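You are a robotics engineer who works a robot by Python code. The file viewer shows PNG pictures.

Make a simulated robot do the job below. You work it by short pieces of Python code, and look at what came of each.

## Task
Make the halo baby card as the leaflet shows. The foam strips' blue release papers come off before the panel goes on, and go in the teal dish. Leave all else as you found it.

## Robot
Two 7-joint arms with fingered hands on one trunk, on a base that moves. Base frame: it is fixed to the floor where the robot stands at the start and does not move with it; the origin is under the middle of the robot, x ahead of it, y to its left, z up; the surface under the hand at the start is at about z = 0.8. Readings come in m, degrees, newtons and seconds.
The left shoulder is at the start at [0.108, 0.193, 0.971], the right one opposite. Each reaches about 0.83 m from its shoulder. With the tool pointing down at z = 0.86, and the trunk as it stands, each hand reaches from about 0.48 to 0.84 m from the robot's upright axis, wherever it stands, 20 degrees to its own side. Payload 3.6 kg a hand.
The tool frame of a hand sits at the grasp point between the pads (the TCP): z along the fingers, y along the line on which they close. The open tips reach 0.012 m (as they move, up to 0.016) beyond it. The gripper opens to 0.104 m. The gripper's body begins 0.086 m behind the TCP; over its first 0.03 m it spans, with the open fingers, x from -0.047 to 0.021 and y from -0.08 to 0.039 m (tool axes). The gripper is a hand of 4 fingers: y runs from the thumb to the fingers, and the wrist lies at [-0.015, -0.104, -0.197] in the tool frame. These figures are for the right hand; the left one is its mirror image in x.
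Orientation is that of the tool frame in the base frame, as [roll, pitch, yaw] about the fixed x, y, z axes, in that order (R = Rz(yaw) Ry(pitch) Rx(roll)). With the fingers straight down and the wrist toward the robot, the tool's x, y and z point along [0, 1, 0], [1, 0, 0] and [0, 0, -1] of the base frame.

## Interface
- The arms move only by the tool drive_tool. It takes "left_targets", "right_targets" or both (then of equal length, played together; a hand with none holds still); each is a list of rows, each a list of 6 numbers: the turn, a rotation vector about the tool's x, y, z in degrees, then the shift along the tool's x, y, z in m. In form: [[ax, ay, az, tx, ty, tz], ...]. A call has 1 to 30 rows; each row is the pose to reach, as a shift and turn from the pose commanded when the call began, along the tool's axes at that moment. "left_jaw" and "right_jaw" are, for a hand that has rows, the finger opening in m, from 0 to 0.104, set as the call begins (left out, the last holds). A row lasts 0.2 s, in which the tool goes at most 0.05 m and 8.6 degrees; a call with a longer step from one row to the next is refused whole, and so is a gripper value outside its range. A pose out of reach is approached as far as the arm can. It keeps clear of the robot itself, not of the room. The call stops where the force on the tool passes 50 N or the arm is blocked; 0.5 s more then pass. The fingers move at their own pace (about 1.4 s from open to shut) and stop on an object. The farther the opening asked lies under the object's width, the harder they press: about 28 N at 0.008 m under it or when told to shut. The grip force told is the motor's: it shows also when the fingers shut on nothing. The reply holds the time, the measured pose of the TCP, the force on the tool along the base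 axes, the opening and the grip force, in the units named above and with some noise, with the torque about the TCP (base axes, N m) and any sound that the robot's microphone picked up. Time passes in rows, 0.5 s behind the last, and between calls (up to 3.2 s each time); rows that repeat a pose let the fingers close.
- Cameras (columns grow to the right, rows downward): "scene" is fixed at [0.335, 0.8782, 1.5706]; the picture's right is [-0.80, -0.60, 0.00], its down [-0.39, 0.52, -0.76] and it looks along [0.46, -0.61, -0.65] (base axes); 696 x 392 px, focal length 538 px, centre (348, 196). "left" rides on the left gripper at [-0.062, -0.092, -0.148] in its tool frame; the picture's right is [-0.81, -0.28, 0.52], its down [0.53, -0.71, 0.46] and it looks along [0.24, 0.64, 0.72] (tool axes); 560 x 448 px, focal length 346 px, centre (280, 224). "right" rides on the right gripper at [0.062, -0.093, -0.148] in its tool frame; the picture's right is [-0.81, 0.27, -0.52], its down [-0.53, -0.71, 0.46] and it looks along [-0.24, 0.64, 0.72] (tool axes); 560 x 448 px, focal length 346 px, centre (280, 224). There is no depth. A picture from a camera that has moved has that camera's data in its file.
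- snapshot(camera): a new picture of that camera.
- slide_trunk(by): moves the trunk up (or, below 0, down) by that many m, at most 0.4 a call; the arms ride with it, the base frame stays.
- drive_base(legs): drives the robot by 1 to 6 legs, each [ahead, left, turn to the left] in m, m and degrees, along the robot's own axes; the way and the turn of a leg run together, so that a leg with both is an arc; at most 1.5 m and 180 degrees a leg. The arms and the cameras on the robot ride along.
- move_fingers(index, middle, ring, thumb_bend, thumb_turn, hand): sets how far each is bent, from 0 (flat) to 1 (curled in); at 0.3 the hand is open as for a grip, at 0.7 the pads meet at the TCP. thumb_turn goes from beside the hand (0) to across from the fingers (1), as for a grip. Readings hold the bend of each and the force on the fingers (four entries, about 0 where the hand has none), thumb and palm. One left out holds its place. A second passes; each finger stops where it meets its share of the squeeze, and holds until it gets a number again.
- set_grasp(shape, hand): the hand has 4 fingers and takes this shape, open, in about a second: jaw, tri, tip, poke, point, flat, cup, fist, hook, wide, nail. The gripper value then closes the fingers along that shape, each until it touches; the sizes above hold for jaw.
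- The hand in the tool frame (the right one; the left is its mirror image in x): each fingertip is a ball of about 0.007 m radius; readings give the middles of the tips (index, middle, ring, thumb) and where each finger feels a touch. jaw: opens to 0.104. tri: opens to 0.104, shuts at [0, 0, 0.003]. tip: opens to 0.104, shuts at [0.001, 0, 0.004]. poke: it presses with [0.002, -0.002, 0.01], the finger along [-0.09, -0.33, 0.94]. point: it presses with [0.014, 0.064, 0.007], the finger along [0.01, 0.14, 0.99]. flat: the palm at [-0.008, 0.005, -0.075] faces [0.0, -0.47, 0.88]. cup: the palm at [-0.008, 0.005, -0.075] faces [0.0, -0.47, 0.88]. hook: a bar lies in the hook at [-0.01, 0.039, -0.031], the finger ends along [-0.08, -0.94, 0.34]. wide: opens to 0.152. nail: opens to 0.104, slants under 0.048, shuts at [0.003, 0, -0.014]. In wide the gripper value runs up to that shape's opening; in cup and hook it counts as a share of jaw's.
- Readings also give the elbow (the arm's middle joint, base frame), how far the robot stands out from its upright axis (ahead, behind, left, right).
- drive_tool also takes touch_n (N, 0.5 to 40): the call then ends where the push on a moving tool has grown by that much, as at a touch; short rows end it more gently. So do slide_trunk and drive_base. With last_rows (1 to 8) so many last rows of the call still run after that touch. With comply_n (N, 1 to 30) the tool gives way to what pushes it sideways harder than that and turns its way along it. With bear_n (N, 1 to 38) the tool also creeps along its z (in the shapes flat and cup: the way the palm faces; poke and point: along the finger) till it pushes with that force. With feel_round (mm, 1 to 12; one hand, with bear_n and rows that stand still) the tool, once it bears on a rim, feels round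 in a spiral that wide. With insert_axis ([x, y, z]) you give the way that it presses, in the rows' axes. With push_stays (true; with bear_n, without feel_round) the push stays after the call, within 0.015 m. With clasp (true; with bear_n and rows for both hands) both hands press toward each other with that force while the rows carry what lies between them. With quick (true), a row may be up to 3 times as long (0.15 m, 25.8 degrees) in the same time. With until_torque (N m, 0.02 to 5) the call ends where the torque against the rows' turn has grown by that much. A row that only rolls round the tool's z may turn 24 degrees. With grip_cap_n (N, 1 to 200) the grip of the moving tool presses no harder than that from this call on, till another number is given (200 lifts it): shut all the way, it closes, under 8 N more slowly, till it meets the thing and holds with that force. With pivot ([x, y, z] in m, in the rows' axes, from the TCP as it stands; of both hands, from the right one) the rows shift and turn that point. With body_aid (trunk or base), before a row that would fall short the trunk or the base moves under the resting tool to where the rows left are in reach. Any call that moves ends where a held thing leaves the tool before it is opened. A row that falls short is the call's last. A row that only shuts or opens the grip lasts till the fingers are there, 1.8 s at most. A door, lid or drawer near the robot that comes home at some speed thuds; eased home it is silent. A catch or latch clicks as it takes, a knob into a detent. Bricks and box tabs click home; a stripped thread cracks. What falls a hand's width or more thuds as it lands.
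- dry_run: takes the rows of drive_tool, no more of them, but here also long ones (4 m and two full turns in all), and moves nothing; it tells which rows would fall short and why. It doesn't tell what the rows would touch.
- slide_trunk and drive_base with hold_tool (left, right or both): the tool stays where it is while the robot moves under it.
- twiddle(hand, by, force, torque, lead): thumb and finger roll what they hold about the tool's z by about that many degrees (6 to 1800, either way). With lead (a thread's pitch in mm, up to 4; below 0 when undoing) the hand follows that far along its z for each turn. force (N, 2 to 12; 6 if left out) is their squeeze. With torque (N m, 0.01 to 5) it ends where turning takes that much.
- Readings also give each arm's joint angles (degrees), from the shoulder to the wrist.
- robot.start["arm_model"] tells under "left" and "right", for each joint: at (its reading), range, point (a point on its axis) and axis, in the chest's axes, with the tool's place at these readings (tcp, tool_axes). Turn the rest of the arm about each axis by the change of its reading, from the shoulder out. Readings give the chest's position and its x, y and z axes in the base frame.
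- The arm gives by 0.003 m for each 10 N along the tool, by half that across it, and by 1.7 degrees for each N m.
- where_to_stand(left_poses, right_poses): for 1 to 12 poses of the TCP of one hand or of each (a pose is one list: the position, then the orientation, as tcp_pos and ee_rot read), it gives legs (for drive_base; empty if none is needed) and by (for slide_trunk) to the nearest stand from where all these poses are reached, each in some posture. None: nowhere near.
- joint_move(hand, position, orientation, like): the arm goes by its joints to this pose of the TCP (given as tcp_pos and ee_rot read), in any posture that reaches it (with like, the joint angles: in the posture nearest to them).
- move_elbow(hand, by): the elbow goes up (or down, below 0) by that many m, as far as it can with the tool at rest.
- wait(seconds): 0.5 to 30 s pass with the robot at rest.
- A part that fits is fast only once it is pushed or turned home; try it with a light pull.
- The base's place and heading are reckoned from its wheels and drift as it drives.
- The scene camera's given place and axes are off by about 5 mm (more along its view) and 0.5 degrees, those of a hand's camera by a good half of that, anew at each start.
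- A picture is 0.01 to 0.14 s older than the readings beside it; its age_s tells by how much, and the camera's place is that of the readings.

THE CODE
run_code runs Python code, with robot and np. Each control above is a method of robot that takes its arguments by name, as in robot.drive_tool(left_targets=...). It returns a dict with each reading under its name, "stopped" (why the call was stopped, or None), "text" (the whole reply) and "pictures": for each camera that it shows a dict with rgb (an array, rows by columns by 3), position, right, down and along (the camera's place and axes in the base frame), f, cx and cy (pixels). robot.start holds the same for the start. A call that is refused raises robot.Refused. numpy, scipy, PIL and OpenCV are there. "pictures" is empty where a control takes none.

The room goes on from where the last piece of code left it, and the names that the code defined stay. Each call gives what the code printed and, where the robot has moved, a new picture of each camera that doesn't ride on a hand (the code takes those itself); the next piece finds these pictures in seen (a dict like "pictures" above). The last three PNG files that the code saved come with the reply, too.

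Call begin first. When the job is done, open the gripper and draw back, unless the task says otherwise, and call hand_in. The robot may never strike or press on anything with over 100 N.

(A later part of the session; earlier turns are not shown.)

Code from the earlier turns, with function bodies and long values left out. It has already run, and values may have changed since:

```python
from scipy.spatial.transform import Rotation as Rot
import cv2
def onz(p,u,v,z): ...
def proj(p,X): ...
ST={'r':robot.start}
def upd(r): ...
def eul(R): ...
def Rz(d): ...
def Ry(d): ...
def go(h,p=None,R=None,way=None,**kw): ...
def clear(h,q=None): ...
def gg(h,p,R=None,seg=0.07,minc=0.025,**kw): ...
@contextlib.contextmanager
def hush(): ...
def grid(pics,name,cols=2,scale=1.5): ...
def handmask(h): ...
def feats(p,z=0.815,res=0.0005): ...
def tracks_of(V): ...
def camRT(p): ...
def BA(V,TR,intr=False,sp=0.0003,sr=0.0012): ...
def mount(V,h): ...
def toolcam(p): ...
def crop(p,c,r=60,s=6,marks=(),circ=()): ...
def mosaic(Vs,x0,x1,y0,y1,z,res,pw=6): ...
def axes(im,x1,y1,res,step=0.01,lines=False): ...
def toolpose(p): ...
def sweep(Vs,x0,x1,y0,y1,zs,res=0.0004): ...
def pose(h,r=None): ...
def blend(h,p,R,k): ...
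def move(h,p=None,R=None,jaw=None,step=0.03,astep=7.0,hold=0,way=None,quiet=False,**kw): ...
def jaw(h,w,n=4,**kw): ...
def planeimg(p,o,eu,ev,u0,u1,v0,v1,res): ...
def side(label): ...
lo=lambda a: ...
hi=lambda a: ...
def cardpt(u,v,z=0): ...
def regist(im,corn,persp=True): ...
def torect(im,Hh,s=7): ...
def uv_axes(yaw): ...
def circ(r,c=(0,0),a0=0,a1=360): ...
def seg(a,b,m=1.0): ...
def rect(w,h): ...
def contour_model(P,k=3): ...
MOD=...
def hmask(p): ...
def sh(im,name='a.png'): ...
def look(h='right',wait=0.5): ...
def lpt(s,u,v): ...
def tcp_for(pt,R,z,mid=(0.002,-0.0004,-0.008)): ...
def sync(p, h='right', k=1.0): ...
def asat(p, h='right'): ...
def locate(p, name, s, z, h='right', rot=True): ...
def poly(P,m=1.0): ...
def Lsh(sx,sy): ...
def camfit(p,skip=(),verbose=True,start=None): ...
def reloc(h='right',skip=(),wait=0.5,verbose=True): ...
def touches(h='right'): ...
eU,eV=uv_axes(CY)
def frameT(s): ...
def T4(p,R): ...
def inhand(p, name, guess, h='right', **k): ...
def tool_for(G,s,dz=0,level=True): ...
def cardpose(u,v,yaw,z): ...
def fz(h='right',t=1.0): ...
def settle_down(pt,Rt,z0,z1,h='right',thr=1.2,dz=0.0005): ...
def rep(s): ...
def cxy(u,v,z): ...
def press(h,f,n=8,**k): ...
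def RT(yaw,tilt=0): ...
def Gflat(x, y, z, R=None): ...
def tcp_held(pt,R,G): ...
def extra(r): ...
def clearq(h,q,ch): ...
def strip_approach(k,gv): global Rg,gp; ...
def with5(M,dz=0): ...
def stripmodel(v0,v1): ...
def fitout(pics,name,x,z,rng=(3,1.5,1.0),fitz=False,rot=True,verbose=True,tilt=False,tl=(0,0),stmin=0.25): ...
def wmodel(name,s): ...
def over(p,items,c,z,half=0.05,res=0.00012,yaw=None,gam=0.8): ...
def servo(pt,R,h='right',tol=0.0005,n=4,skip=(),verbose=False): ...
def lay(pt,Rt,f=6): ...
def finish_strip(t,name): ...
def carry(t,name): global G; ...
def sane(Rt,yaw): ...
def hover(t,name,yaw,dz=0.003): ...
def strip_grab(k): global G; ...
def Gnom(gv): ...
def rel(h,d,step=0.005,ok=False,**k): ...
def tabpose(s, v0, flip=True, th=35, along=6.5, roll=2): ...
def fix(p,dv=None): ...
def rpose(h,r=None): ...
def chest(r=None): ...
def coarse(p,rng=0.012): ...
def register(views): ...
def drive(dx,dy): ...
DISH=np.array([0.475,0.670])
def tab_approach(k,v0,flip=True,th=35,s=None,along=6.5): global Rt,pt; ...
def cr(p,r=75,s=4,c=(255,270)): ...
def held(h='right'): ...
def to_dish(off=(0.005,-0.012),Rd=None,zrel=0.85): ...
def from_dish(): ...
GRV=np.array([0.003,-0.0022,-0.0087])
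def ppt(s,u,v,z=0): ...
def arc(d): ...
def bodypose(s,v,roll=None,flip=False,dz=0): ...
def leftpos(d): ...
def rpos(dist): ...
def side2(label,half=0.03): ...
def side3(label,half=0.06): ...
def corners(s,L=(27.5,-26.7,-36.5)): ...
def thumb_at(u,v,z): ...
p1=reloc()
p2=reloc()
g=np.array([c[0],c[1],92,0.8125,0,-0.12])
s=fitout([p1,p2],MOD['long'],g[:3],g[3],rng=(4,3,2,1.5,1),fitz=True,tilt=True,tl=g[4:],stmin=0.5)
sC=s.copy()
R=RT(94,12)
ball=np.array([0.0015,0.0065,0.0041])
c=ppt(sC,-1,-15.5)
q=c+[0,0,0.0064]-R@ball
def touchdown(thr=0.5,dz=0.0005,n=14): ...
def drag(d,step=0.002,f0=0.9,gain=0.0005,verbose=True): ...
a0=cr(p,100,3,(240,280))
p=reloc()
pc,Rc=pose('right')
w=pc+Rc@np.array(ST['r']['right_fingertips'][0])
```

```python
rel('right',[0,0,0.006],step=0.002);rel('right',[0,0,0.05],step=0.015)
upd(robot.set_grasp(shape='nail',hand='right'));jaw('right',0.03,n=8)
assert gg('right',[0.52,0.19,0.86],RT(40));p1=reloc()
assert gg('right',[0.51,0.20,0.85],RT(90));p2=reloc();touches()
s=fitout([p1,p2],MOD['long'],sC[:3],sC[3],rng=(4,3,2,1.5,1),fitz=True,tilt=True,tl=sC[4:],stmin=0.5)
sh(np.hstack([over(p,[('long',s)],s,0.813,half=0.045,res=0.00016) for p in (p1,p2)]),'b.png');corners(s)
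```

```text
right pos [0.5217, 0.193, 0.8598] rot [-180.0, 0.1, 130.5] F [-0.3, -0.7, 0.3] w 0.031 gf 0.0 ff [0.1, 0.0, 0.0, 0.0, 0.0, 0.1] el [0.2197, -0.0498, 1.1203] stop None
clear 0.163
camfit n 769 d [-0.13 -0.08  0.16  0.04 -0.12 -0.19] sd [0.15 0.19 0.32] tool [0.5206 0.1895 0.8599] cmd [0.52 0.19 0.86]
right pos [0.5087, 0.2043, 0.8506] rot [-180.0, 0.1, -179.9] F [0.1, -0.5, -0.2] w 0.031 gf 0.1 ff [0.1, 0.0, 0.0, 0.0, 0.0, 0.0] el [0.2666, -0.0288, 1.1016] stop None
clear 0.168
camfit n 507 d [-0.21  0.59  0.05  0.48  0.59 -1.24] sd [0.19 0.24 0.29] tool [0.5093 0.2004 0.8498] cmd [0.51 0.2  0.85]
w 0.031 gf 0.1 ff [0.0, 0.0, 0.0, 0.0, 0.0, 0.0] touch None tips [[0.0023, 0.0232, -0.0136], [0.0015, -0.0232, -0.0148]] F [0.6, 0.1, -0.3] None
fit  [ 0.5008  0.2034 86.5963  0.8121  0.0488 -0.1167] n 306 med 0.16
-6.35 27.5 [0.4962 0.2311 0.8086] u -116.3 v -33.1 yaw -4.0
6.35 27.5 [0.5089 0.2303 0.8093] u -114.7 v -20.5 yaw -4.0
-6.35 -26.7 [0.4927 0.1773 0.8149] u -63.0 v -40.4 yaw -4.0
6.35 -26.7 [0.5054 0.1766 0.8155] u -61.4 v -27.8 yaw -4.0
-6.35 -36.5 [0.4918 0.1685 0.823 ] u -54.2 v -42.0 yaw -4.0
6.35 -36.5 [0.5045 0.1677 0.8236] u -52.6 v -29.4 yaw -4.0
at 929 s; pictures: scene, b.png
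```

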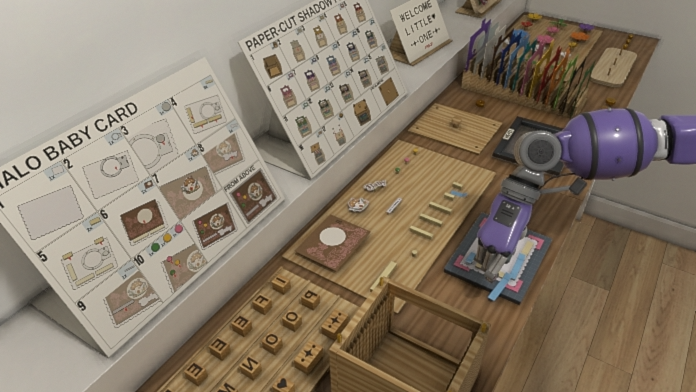

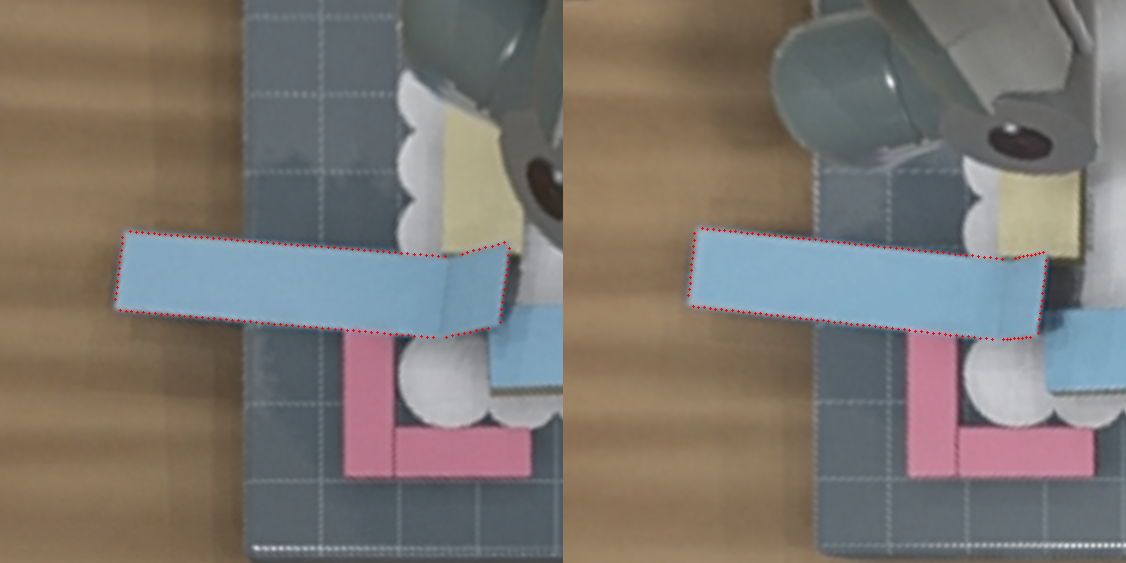

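```python
sC=s.copy();R=RT(sC[2],0);TG_=np.array([0.002,-0.0232+0.0062,-0.0103])
e=ppt(sC,0,-36.5,7);a,b=uv_axes(sC[2]);q=e-R@TG_
assert gg('right',q-b*0.005+[0,0,0.018],R);p=reloc()
move('right',q-b*0.005+[0,0,0.006],R,step=0.004,quiet=True);p=reloc();p=servo(q-b*0.005,R,tol=0.0005);touches()
ims=[cr(p,100,3,(260,260))]
for d in (5,11,17):
    r=move('right',q+b*d/1000,R,step=0.0015,quiet=True);p=reloc(verbose=False);ims.append(cr(p,100,3,(260,260)));touches()
grid(ims,'a.png',2,1)
```

```text
right pos [0.4998, 0.1827, 0.8318] rot [-179.9, 0.0, 176.6] F [-0.9, 0.5, -0.7] w 0.0311 gf 0.1 ff [0.0, 0.1, 0.0, 0.1, 0.1, 0.1] el [0.2525, -0.0343, 1.1006] stop None
clear 0.188
camfit n 532 d [-0.47 -0.07  0.95 -1.54 -0.46 -0.77] sd [0.17 0.24 0.29] tool [0.5002 0.1798 0.8309] cmd [0.5007 0.18   0.8312]
camfit n 557 d [-0.44 -0.21  1.39  0.09  0.77 -0.63] sd [0.15 0.21 0.26] tool [0.5017 0.1797 0.8188] cmd [0.5009 0.1799 0.819 ]
servo err mm [ 0.49 -0.23  0.36] its 3
w 0.0311 gf 0.1 ff [0.0, 0.0, 0.0, 0.0, 0.0, 0.0] touch None tips [[0.0023, 0.0232, -0.0136], [0.0015, -0.0232, -0.0148]] F [-0.3, 0.3, -0.3] None
w 0.0311 gf 0.1 ff [0.1, 0.1, 0.1, 0.0, 0.0, 0.0] touch None tips [[0.0023, 0.0232, -0.0136], [0.0015, -0.0232, -0.0148]] F [-0.2, -0.4, -0.4] None
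w 0.0311 gf 0.0 ff [0.1, 0.1, 0.1, 0.0, 0.0, 0.0] touch None tips [[0.0023, 0.0232, -0.0136], [0.0015, -0.0232, -0.0148]] F [0.2, 0.3, 0.2] None
w 0.0311 gf 0.0 ff [0.1, 0.1, 0.0, 0.0, 0.1, 0.0] touch None tips [[0.0023, 0.0232, -0.0136], [0.0015, -0.0232, -0.0148]] F [0.3, 0.4, 0.4] None
at 942 s; pictures: scene, a.png
```

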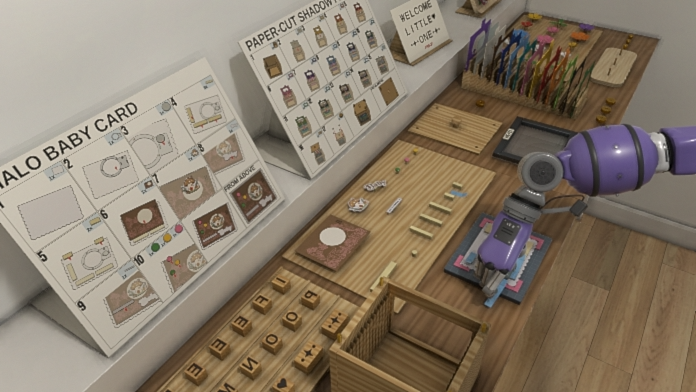

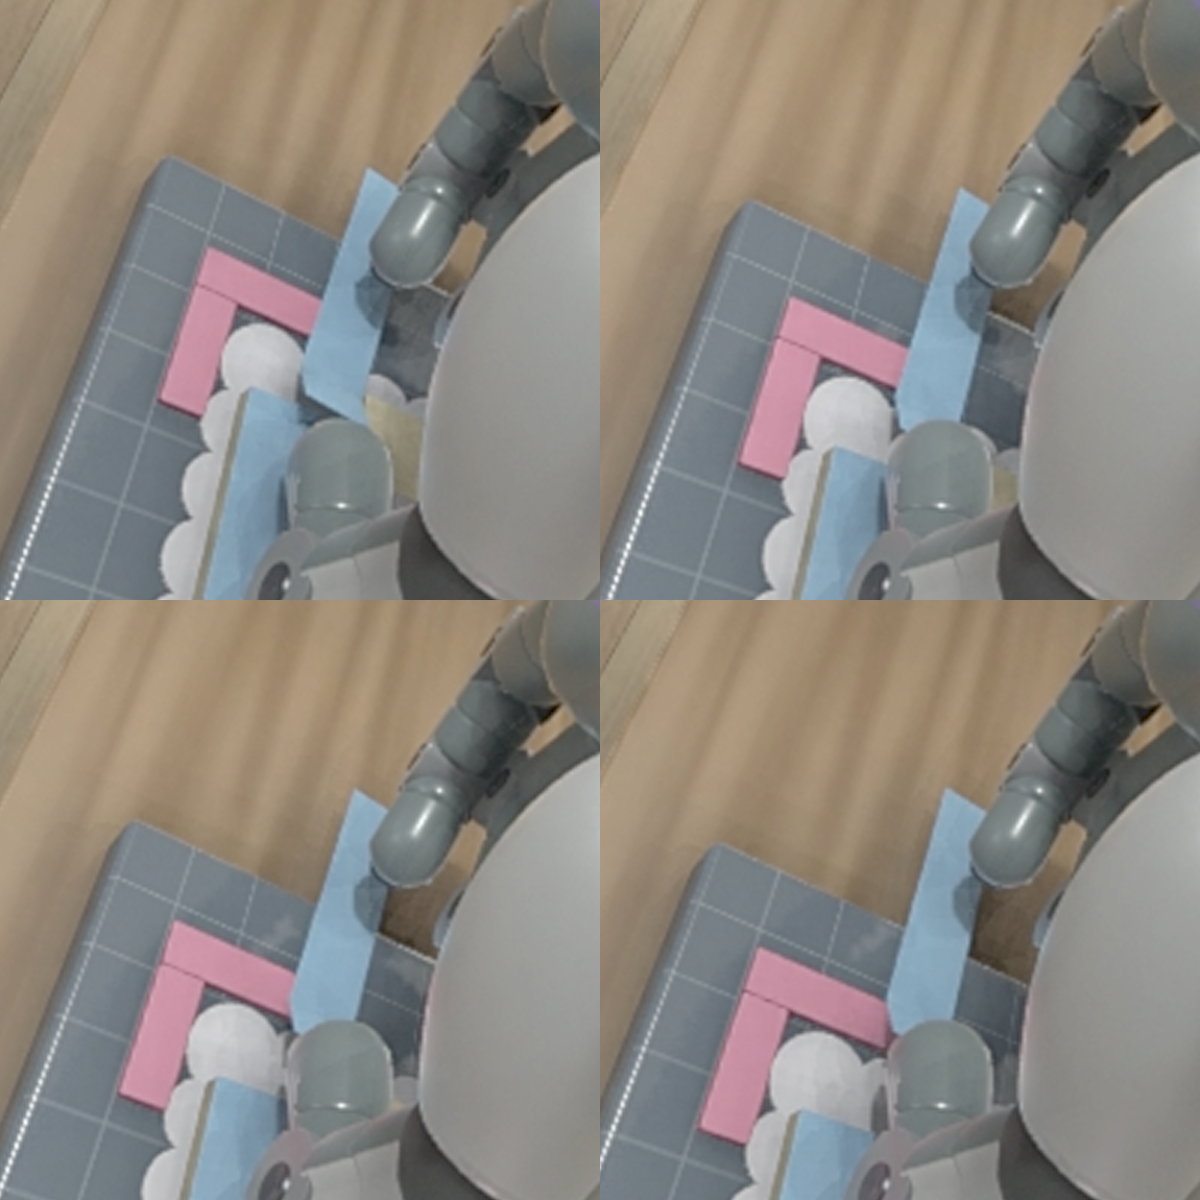

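```python
r=move('right',q+b*0.026,R,step=0.0015,quiet=True);p=reloc(verbose=False);ims=[cr(p,100,3,(260,260))]
r=move('right',q+b*0.019,R,step=0.0015,quiet=True);p=reloc(verbose=False);ims.append(cr(p,100,3,(260,260)))
rel('right',[0,0,0.02],step=0.005)
assert gg('right',[0.515,0.215,0.845],RT(90));p1=reloc()
assert gg('right',[0.52,0.235,0.84],RT(150));p2=reloc()
assert gg('right',[0.52,0.215,0.85],RT(40));p3=reloc()
c=ppt(sC,0,23.5);g=np.array([c[0],c[1],sC[2],0.8073,0,-0.26])
s=fitout([p1,p2,p3],MOD['long'],g[:3],g[3],rng=(4,3,2,1.5,1),fitz=True,tilt=True,tl=g[4:],stmin=0.5)
sh(np.hstack([over(p,[('long',g),('long',s)],s,0.81,half=0.045,res=0.00016) for p in (p1,p2,p3)]),'b.png');corners(s);grid(ims,'a.png',2,1)
```

```text
right pos [0.5146, 0.2182, 0.8455] rot [179.9, -0.2, -179.7] F [-0.3, 0.4, -0.7] w 0.0311 gf 0.0 ff [0.1, 0.0, 0.0, 0.0, 0.0, 0.0] el [0.2789, -0.0251, 1.0962] stop None
clear 0.157
camfit n 533 d [-0.1   0.02  0.18  1.14 -0.32 -0.76] sd [0.19 0.23 0.28] tool [0.515  0.2136 0.8449] cmd [0.515 0.215 0.845]
right pos [0.52, 0.2396, 0.8391] rot [179.9, 0.2, -120.1] F [0.1, -0.2, -0.2] w 0.0311 gf 0.2 ff [0.1, 0.0, 0.0, 0.0, 0.1, 0.0] el [0.3705, 0.0527, 1.0805] stop None
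clear 0.110
camfit n 647 d [ 0.66  0.14  1.07 -0.62  1.01 -0.77] sd [0.21 0.22 0.2 ] tool [0.5207 0.2358 0.8397] cmd [0.52  0.235 0.84 ]
right pos [0.5185, 0.2179, 0.8516] rot [179.9, 0.0, 130.2] F [-0.3, 0.9, 0.0] w 0.0311 gf 0.0 ff [0.0, 0.1, 0.0, 0.0, 0.0, 0.0] el [0.234, -0.0446, 1.1122] stop None
clear 0.138
camfit n 439 d [ 0.22 -0.07  0.7  -0.79  0.1   0.01] sd [0.23 0.25 0.38] tool [0.5196 0.2163 0.8515] cmd [0.52  0.215 0.85 ]
fit  [ 0.5006  0.2271 88.8692  0.807   0.0315 -0.2671] n 443 med 0.18
-6.35 27.5 [0.495  0.2538 0.7997] u -139.1 v -32.8 yaw -4.0
6.35 27.5 [0.5076 0.2536 0.8001] u -138.0 v -20.2 yaw -4.0
-6.35 -26.7 [0.4935 0.2015 0.8137] u -87.0 v -38.0 yaw -4.0
6.35 -26.7 [0.5062 0.2012 0.8141] u -85.9 v -25.3 yaw -4.0
-6.35 -36.5 [0.493  0.1938 0.823 ] u -79.4 v -39.0 yaw -4.0
6.35 -36.5 [0.5057 0.1936 0.8234] u -78.3 v -26.3 yaw -4.0
at 958 s; pictures: scene, b.png, a.png
```

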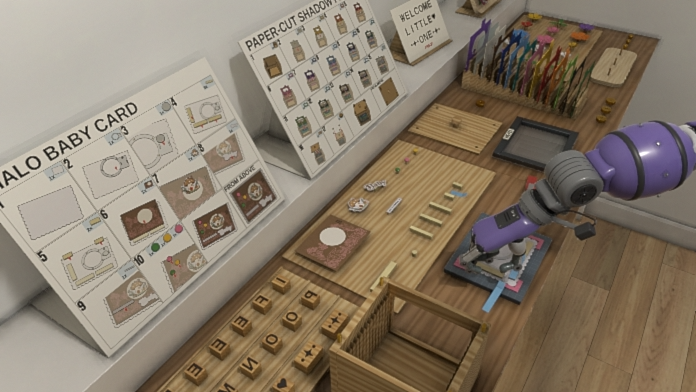

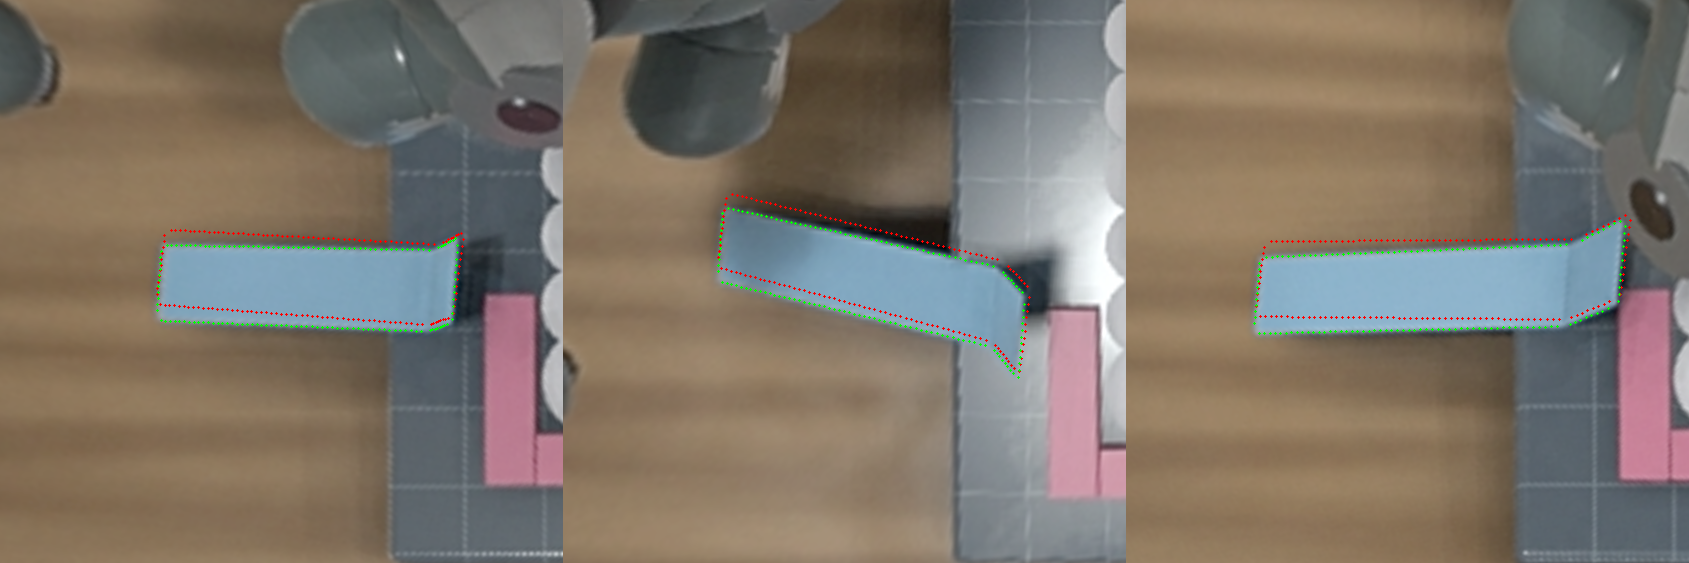

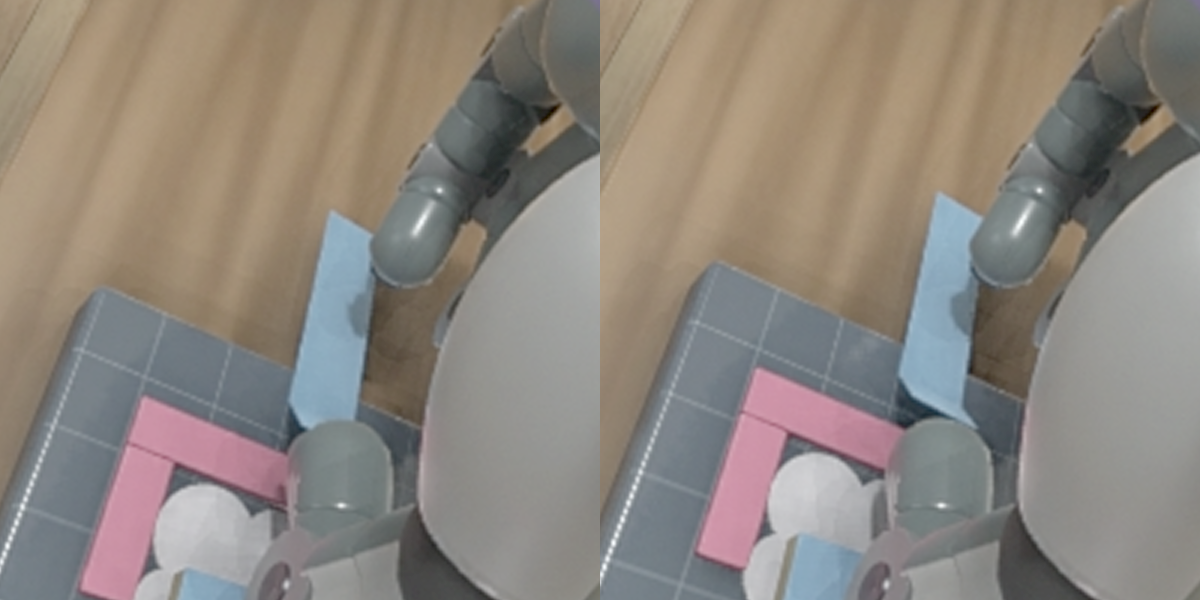

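```python
sC=s.copy();sC[3]+=0.0002;sC[4]=0.015
pt,Rt=bodypose(sC,-5,flip=True,dz=-0.0005);print(pt,eul(Rt),np.linalg.det(Rt))
assert gg('right',pt+[0,0,0.04],Rt,seg=0.1)
jaw('right',0.019);move('right',pt+[0,0,0.022],Rt,step=0.008,quiet=True);p=reloc()
move('right',pt+[0,0,0.008],Rt,step=0.004,quiet=True);p=reloc();touches()
p=servo(pt,Rt,tol=0.0005);touches();a0=cr(p)
r=jaw('right',0.0055,n=12,grip_cap_n=1);touches();print(extra(r)[1:])
p=look(wait=0);grid([a0,cr(p)],'a.png',2,1)
```

```text
[0.503  0.2171 0.8005] [177.1105  14.9506  88.6397] 1.0
right pos [0.5027, 0.2188, 0.8415] rot [177.5, 15.2, 88.9] F [-0.4, -0.3, 1.0] w 0.0311 gf 0.1 ff [0.0, 0.1, 0.0, 0.0, 0.0, 0.0] el [0.2889, -0.0131, 1.0648] stop None
clear 0.070
camfit n 946 d [ 1.34 -0.32 -0.22 -0.4  -0.75  1.02] sd [0.19 0.39 0.26] tool [0.5025 0.2172 0.8225] cmd [0.503  0.2171 0.8225]
camfit n 824 d [ 0.74  0.61 -0.38 -0.24  1.02 -0.94] sd [0.19 0.39 0.25] tool [0.5043 0.2182 0.8088] cmd [0.503  0.2171 0.8085]
w 0.0196 gf 0.1 ff [0.0, 0.0, 0.0, 0.0, 0.0, 0.1] touch None tips [[0.0023, 0.0174, -0.0136], [0.0028, -0.0178, -0.0153]] F [0.1, -1.1, 0.9] None
servo err mm [ 0.07 -0.99 -0.3 ] its 3
w 0.0196 gf 0.2 ff [0.0, 0.0, 0.0, 0.0, 0.0, 0.0] touch None tips [[0.0023, 0.0174, -0.0136], [0.0028, -0.0178, -0.0153]] F [0.4, -1.0, 0.3] None
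w 0.0089 gf 1.1 ff [0.6, 0.0, 0.1, 0.0, 0.8, 0.0] touch [[0.0036, 0.0035, -0.0104], None, None, [0.0034, -0.0084, -0.0103]] tips [[0.0041, 0.0095, -0.0144], [0.0025, -0.0132, -0.015]] F [-0.1, 0.2, 1.2] stopped in row 4 (right hand): the held thing left the tool; the commanded pose is now the measured one
['stopped in row 4 (right hand): the held thing left the tool; the commanded pose is now the measured one']
at 972 s; pictures: scene, a.png
```

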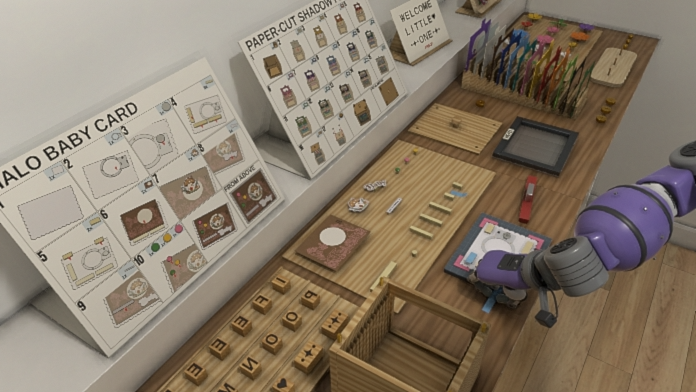

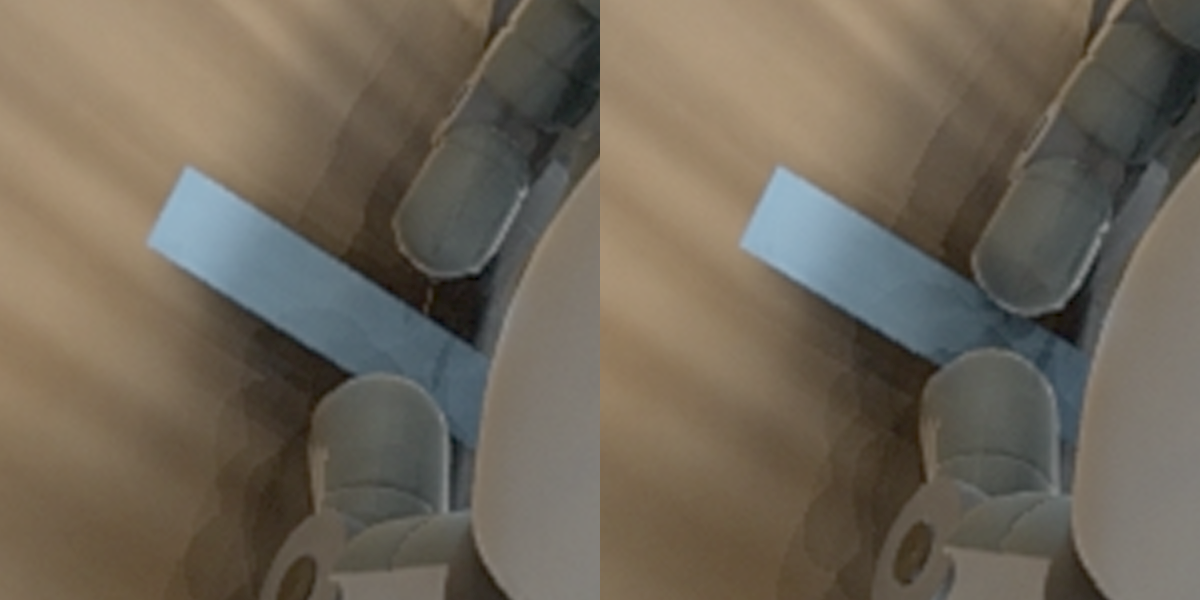

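```python
ims=[]
for k in range(6):
    r=rel('right',[0,0,0.001],ok=True);touches()
    if k in (2,5): ims.append(cr(look(wait=0)))
r=rel('right',[0,0,0.012],step=0.002,ok=True);touches();ims.append(cr(look(wait=0)))
grid(ims,'a.png',3,0.9)
```

```text
w 0.0085 gf 1.3 ff [0.7, 0.0, 0.0, 0.0, 0.4, 0.0] touch [[0.0042, 0.0039, -0.009], None, None, [0.003, -0.0094, -0.0094]] tips [[0.0034, 0.0085, -0.0143], [0.0025, -0.0132, -0.015]] F [0.6, 0.6, 0.9] None
w 0.0071 gf 1.0 ff [0.0, 0.1, 0.0, 0.0, 0.0, 0.1] touch None tips [[0.0034, 0.0085, -0.0143], [0.0017, -0.0131, -0.0145]] F [-0.5, 1.3, 0.6] None
right pos [0.5036, 0.22, 0.8028] rot [177.0, 15.4, 89.2] F [-0.4, 0.3, 0.9] w 0.0073 gf 0.0 ff [0.9, 0.0, 0.0, 0.1, 1.4, 0.1] el [0.2835, -0.0066, 1.0472] stop stopped in row 1 (right hand): the held thing left the tool; the commanded pose is now the measured one
w 0.0073 gf 0.0 ff [0.9, 0.0, 0.0, 0.1, 1.4, 0.1] touch [[0.0024, 0.0052, -0.0084], None, None, [0.003, -0.0069, -0.0083]] tips [[0.0042, 0.0096, -0.0137], [0.0016, -0.0108, -0.0147]] F [-0.4, 0.3, 0.9] stopped in row 1 (right hand): the held thing left the tool; the commanded pose is now the measured one
w 0.0063 gf 0.0 ff [0.6, 0.0, 0.0, 0.0, 0.6, 0.0] touch [[0.0007, 0.0059, -0.0085], None, None, [0.0055, -0.0073, -0.0079]] tips [[0.0032, 0.0108, -0.0127], [0.0016, -0.0108, -0.0147]] F [0.1, 0.8, -0.2] None
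w 0.0058 gf 0.1 ff [0.9, 0.0, 0.1, 0.1, 0.9, 0.1] touch [[0.0009, 0.0054, -0.0076], None, None, [0.0053, -0.0069, -0.008]] tips [[0.0029, 0.0098, -0.0139], [0.0016, -0.0108, -0.0147]] F [-1.2, 0.5, 0.7] None
w 0.0063 gf 0.2 ff [0.8, 0.0, 0.0, 0.1, 0.6, 0.0] touch [[0.0005, 0.0057, -0.0079], None, None, [0.0053, -0.0064, -0.0092]] tips [[0.0029, 0.0098, -0.0139], [0.0019, -0.0106, -0.0158]] F [0.2, -1.5, -0.8] None
w 0.0058 gf 0.0 ff [0.0, 0.1, 0.0, 0.0, 0.1, 0.0] touch None tips [[0.0029, 0.0098, -0.0139], [0.0018, -0.0112, -0.0156]] F [0.0, 1.1, 0.5] None
at 977 s; pictures: scene, a.png
```

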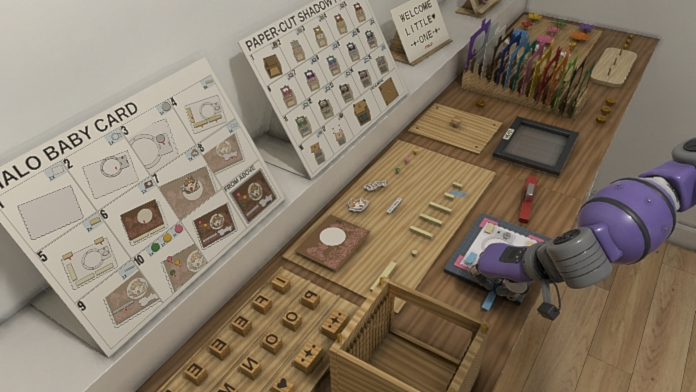

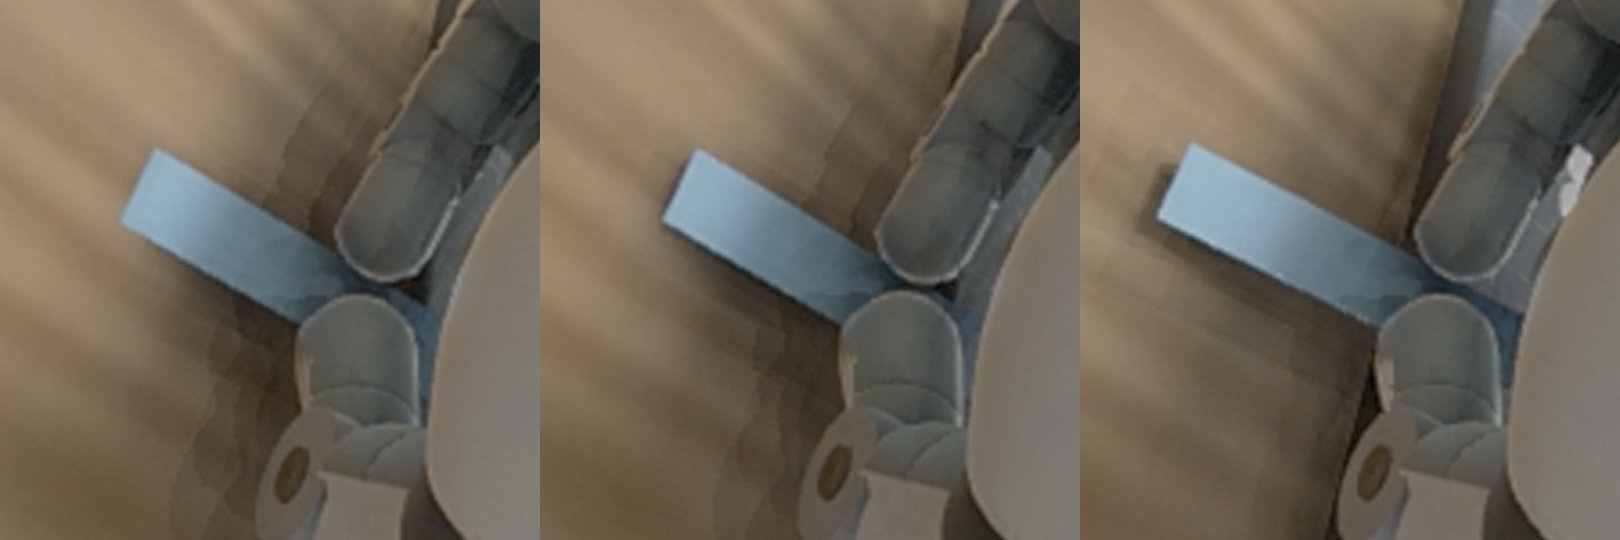

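```python
def inblue(p=None,xs=(0.014,0.018,0.022)):
    p=p or look(wait=0);q=proj(toolcam(p),np.array([[x,-0.001,-0.0087] for x in xs]))
    c=np.array([p['rgb'][int(v)-1:int(v)+2,int(u)-1:int(u)+2].reshape(-1,3).mean(0) for u,v in q]).mean(0);return c[2]/max(c[0],1)>1.25,c.round()
def glide(p,R,step=0.012,astep=2.5):
    for k in range(8):
        r=move('right',p,R,step=step,astep=astep,quiet=True)
        if not r['stopped']: return r
        assert 'left the tool' in r['stopped'],r['stopped']
    return r
pc,Rc=pose('right');glide(pc+[0,0,0.012],RT(0,1),step=0.004,astep=1.5);p=look(wait=0);print(inblue(p));touches();a0=cr(p)
pc,Rc=pose('right');glide(pc+[0,0,0.01],RT(15,1),step=0.004);p=look(wait=2);print(inblue(p));touches()
grid([a0,cr(p)],'a.png',2,1)
```

```text
(np.True_, array([ 98., 134., 159.]))
w 0.0058 gf 0.1 ff [0.1, 0.0, 0.0, 0.0, 0.0, 0.0] touch None tips [[0.0029, 0.0098, -0.0139], [0.0018, -0.0112, -0.0156]] F [-0.2, -1.1, -0.1] None
(np.True_, array([102., 140., 166.]))
w 0.0058 gf 0.1 ff [0.0, 0.1, 0.0, 0.1, 0.1, 0.0] touch None tips [[0.0029, 0.0098, -0.0139], [0.0018, -0.0112, -0.0156]] F [-0.5, 0.0, -0.5] None
at 983 s; pictures: scene, a.png
```

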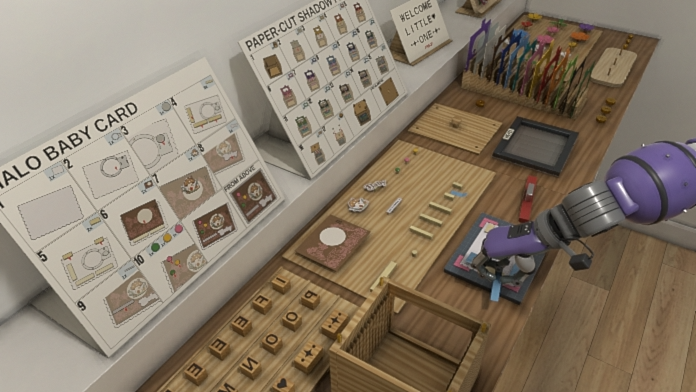

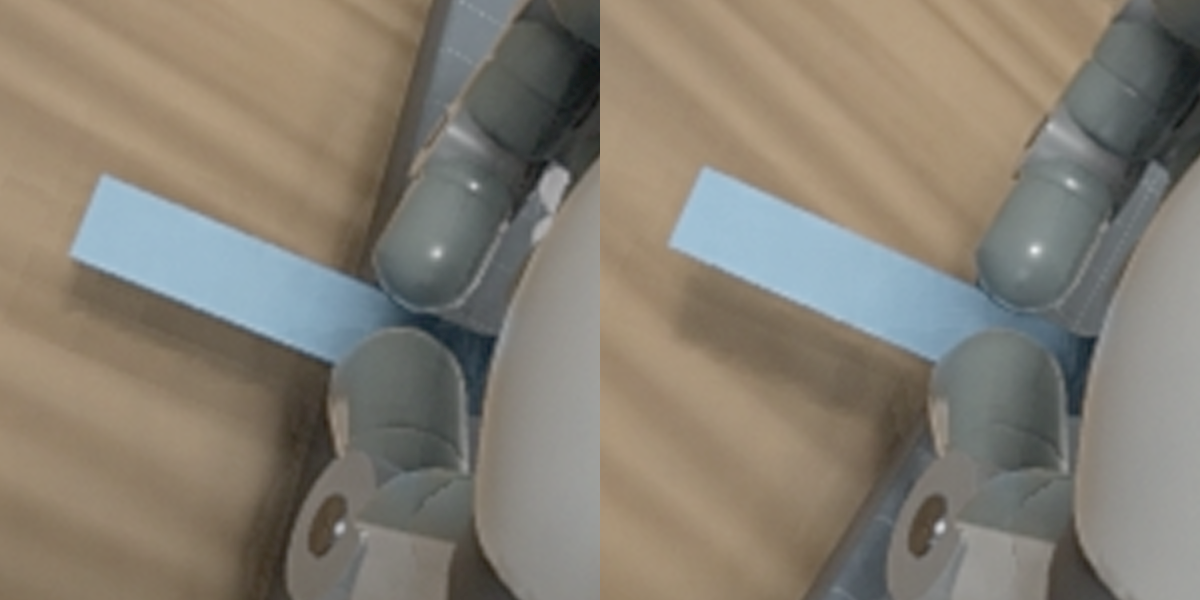

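```python
def paper_inhand(p,Lfar=32.5):
    # far end's corners, from blue pixels, assuming the axis passes the groove
    tc=toolcam(p);im=p['rgb'].astype(np.float32);B=cv2.GaussianBlur(((im[...,2]/np.maximum(im[...,0],1))>1.25).astype(np.float32),(0,0),0.6)
    m=hmask(p)>0;best=[]
    uu,vv=np.meshgrid(np.arange(-9,9.1,0.75),np.arange(8,56,0.75))
    for yaw in np.arange(-24,25,2):
        for pit in np.arange(-30,31,3):
            Rm=Rz(yaw)@Ry(-pit);P=GRV+(vv[...,None]*Rm[:,0]+uu[...,None]*Rm[:,1])/1000+[0,0.001,0]
            q=proj(tc,P).astype(np.float32);b=cv2.remap(B,q[...,0]-0.5,q[...,1]-0.5,cv2.INTER_LINEAR)-0.5
            b[cv2.remap(m.astype(np.uint8),q[...,0],q[...,1],cv2.INTER_NEAREST)>0]=0
            sc=np.cumsum(b[:,np.abs(uu[0])<6.35].sum(1));best.append((sc.max(),yaw,pit,vv[sc.argmax(),0]))
    best.sort(reverse=True);return best[:6]
print(paper_inhand(p))
```

```text
[(np.float32(407.69116), np.int64(14), np.int64(30), np.float64(45.5)), (np.float32(394.57492), np.int64(12), np.int64(30), np.float64(44.75)), (np.float32(383.8324), np.int64(10), np.int64(27), np.float64(44.0)), (np.float32(381.35245), np.int64(12), np.int64(27), np.float64(44.0)), (np.float32(378.861), np.int64(16), np.int64(30), np.float64(45.5)), (np.float32(371.2349), np.int64(8), np.int64(24), np.float64(42.5))]
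at 983 s; pictures: none, as the robot has not moved
```

```python
def smooth(way,vmax=0.02,amax=0.004):
    # eased polyline; way: list of (p,R)
    p0,R0=pose('right');P=np.array([p0]+[np.array(w[0],float) for w in way]);Rs=Rot.from_matrix([R0]+[w[1] for w in way])
    ang=np.array([(Rs[i].inv()*Rs[i+1]).magnitude() for i in range(len(way))])
    L=np.r_[0,np.cumsum(np.maximum(np.linalg.norm(np.diff(P,axis=0),axis=1),ang*0.25))]
    from scipy.spatial.transform import Slerp
    n=int(np.clip(np.ceil(L[-1]/vmax*1.5),4,30));t=np.arange(1,n+1)/n;ss=L[-1]*(3*t**2-2*t**3)
    sl=Slerp(L,Rs);pts=[(np.array([np.interp(x,L,P[:,k]) for k in range(3)]),sl(min(x,L[-1])).as_matrix()) for x in ss]
    for k in range(6):
        r=go('right',way=pts,step=0.049,astep=8.4,quiet=True);assert r is not None
        if not r['stopped']: return r
        assert 'left the tool' in r['stopped'],r['stopped']
        pc=pose('right')[0];i=int(np.argmin([np.linalg.norm(w[0]-pc) for w in pts]));pts=pts[min(i+1,len(pts)-1):]
    return r
def to_dish2(Rd,off=(0,-0.008),zrel=0.835,xs=(0.014,0.018,0.022)):
    pc,Rc=pose('right');c=np.array([DISH[0]+off[0],DISH[1]+off[1],1.01]);ims=[]
    for way in ([(pc+[0,0,0.05],Rd),([0.53,min(pc[1],0.22),1.01],Rd)],[([0.52,0.42,1.03],Rd),(c,Rd)],[([c[0],c[1],0.89],Rd)]):
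        smooth(way,vmax=0.025);p=look(wait=0);ok,col=inblue(p,xs);ims.append(cr(p));print(ok,col,'w',ST['r']['right_grip_width'],'clear %.3f'%clear('right'))
        if not ok: break
    grid(ims,'b.png',3,0.8);sh(p['rgb'],'a.png');return ok
Rd=RT(20,1)@Ry(6)
print(to_dish2(Rd))
```

```text
True [119. 163. 192.] w 0.0058 clear 0.200
False [88. 70. 50.] w 0.0058 clear 0.133
False
at 992 s; pictures: scene, b.png, a.png
```

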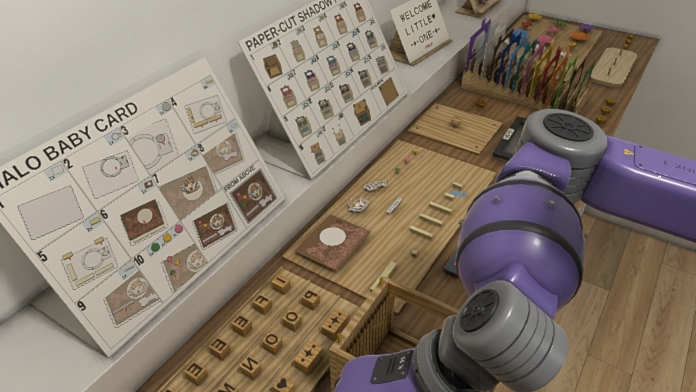

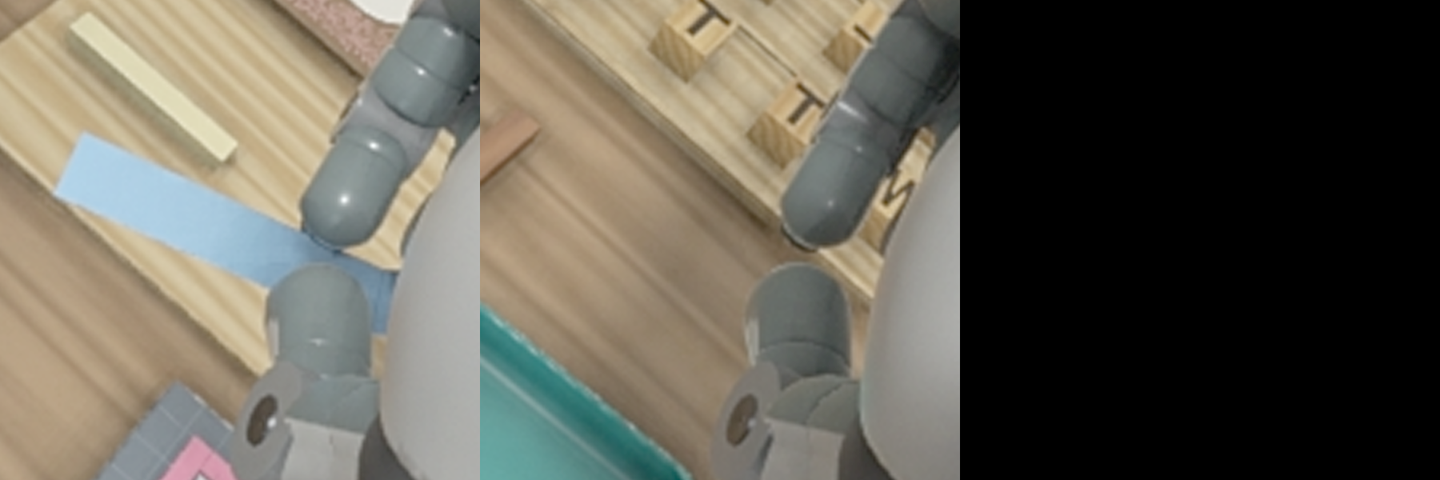

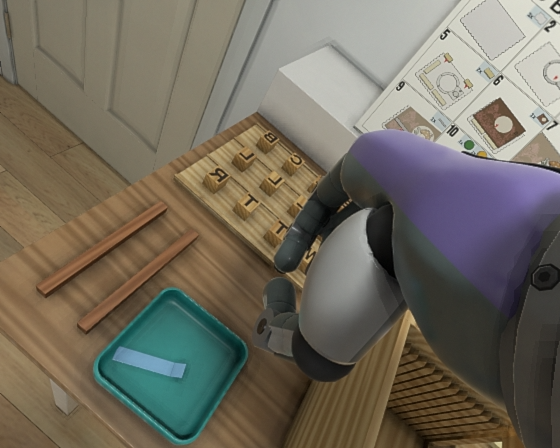

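```python
print(extra(ST['r']))
ps=[]
assert gg('right',[0.53,0.55,1.06],RT(15,-15),seg=0.1);ps.append(look())
assert gg('right',[0.55,0.42,1.06],RT(15,-15),seg=0.1);ps.append(look())
assert gg('right',[0.55,0.28,1.04],RT(15,-15),seg=0.1);ps.append(look())
assert gg('right',[0.53,0.15,1.03],RT(15),seg=0.1);ps.append(look())
grid(ps,'a.png',2,1.4)
```

```text
["right joints allow a turn about the tool's z of: [40.0, -140.0]", 'heard: thud']
right pos [0.5277, 0.5527, 1.0604] rot [-165.2, 0.2, 105.4] F [-0.2, 0.6, 0.1] w 0.0058 gf 0.0 ff [0.0, 0.1, 0.1, 0.1, 0.0, 0.0] el [0.4445, 0.2417, 1.226] stop None
clear 0.180
right pos [0.5469, 0.4227, 1.0597] rot [-165.2, 0.1, 105.5] F [0.4, -0.7, 0.0] w 0.0058 gf 0.1 ff [0.1, 0.0, 0.1, 0.0, 0.1, 0.0] el [0.419, 0.1237, 1.2125] stop None
clear 0.179
right pos [0.5491, 0.2821, 1.0415] rot [-165.0, -0.2, 104.9] F [0.3, 0.2, -0.5] w 0.0058 gf 0.0 ff [0.0, 0.0, 0.1, 0.0, 0.1, 0.0] el [0.348, 0.0208, 1.1903] stop None
clear 0.183
right pos [0.53, 0.1512, 1.0301] rot [-179.9, 0.2, 105.3] F [0.1, -1.1, -0.4] w 0.0058 gf 0.1 ff [0.0, 0.0, 0.0, 0.1, 0.0, 0.1] el [0.2045, -0.0565, 1.1678] stop None
clear 0.255
at 1002 s; pictures: scene, a.png
```

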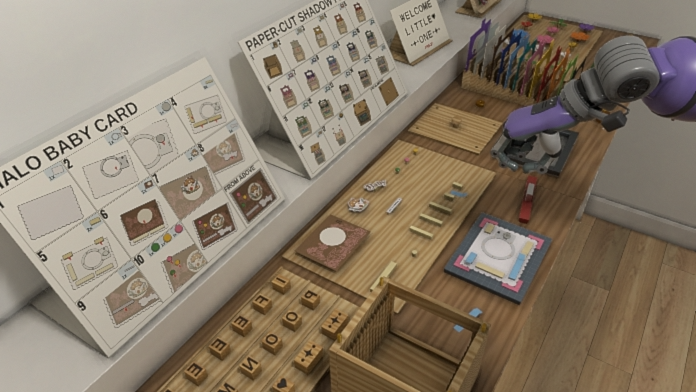

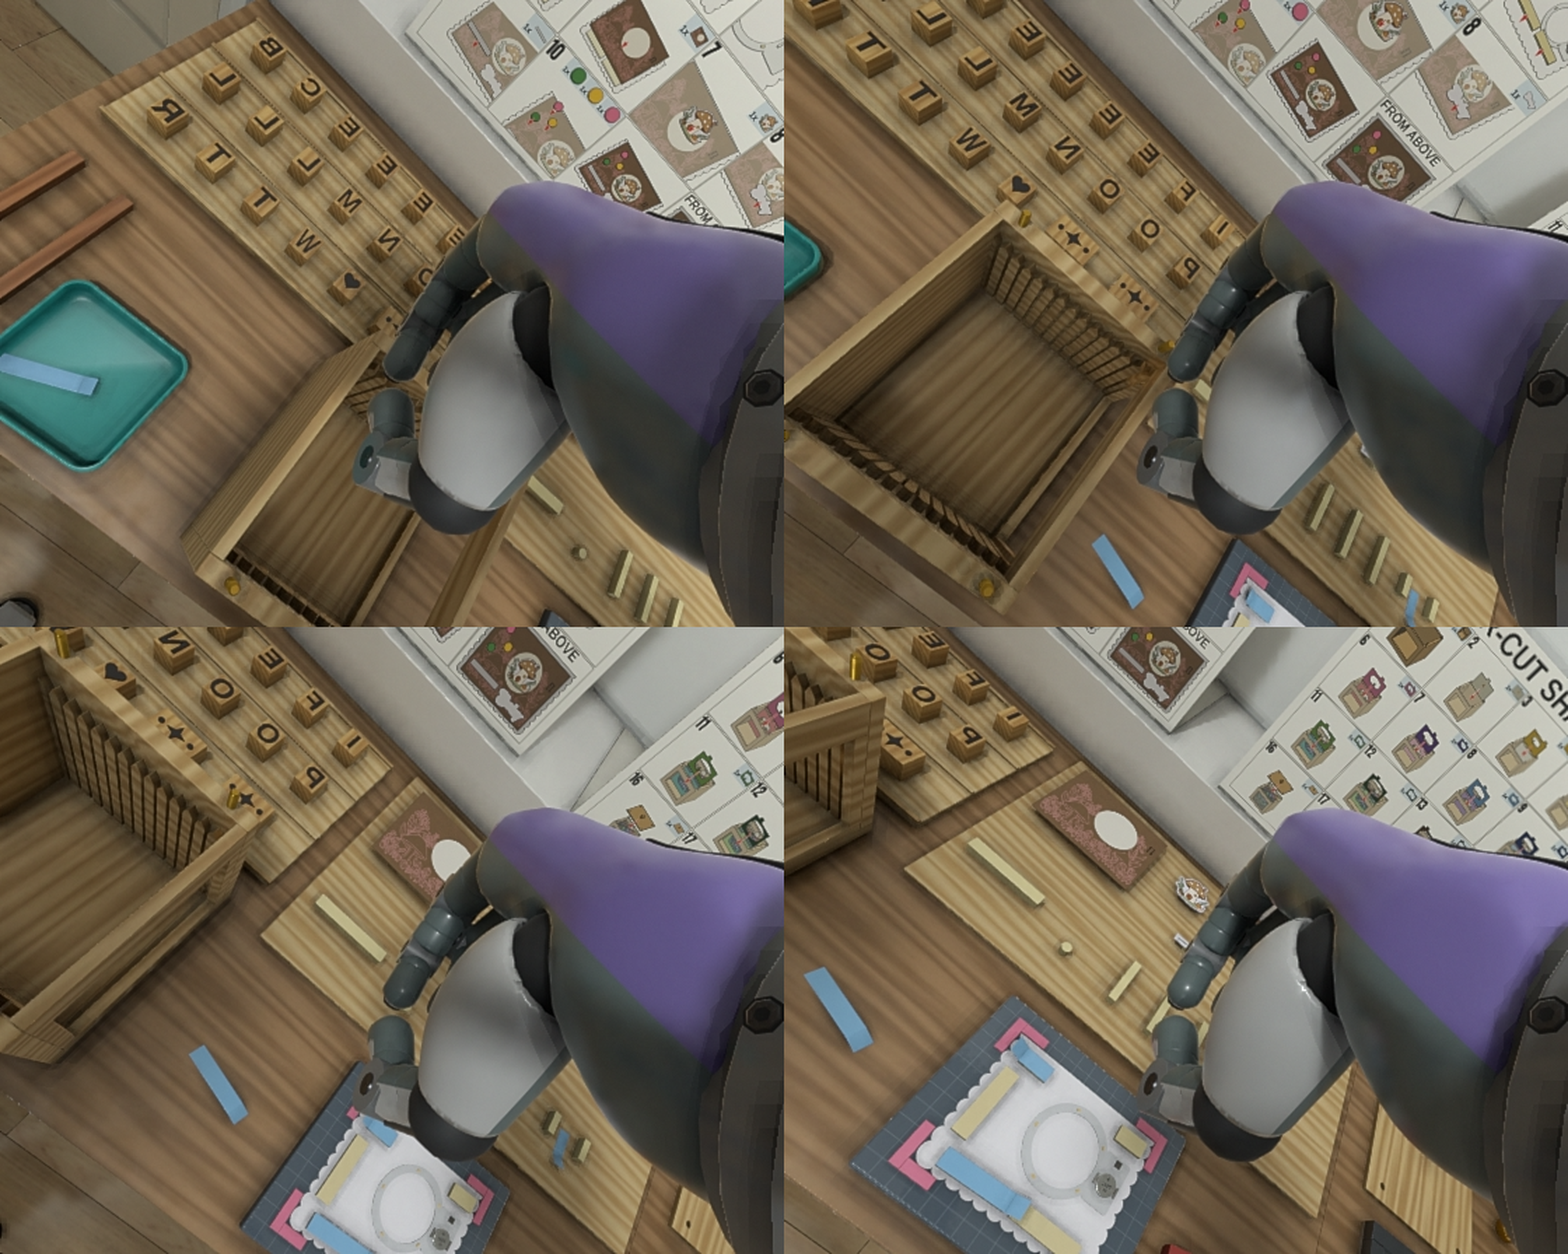

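```python
jaw('right',0.03,n=5)
p=ps[3];c=onz(p,(840-784)/1.4,(1008-627)/1.4,0.802);print(c)
assert gg('right',[0.53,0.22,0.87],RT(70),seg=0.1);p1=reloc()
assert gg('right',[0.53,0.235,0.85],RT(110),seg=0.1);p2=reloc()
assert gg('right',[0.55,0.235,0.87],RT(30),seg=0.1);p3=reloc()
g=np.array([c[0],c[1],105,0.802])
sh(np.hstack([over(p,[],g,0.80,half=0.045,res=0.00016) for p in (p1,p2,p3)]),'b.png');grid([p1,p2,p3],'a.png',3,1)
```

```text
[0.5162 0.2883 0.802 ]
right pos [0.5278, 0.2218, 0.8701] rot [-179.9, -0.2, 160.4] F [0.4, 0.3, 0.5] w 0.0295 gf 0.1 ff [0.0, 0.1, 0.0, 0.0, 0.1, 0.1] el [0.2675, -0.0311, 1.1211] stop None
clear 0.152
camfit n 503 d [-0.13  0.68 -0.02 -0.34 -0.34  0.07] sd [0.2  0.26 0.34] tool [0.5288 0.2185 0.8705] cmd [0.5296 0.2198 0.87  ]
right pos [0.5284, 0.2393, 0.8489] rot [179.9, 0.1, -159.6] F [-0.3, -0.3, 0.2] w 0.0295 gf 0.1 ff [0.1, 0.1, 0.1, 0.0, 0.1, 0.0] el [0.3269, 0.0118, 1.101] stop None
clear 0.132
camfit n 565 d [ 0.31  0.41  0.35 -1.2  -0.52  0.29] sd [0.23 0.22 0.28] tool [0.5304 0.2351 0.8498] cmd [0.53  0.235 0.85 ]
right pos [0.549, 0.239, 0.8705] rot [-179.9, 0.4, 119.9] F [-1.2, -0.8, -0.2] w 0.0295 gf 0.1 ff [0.0, 0.0, 0.0, 0.1, 0.1, 0.0] el [0.2667, -0.0315, 1.1193] stop None
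clear 0.111
camfit n 467 d [-0.13  0.15 -0.78 -0.74 -1.01 -0.62] sd [0.25 0.3  0.41] tool [0.5499 0.2365 0.8695] cmd [0.55  0.235 0.87 ]
at 1016 s; pictures: scene, b.png, a.png
```

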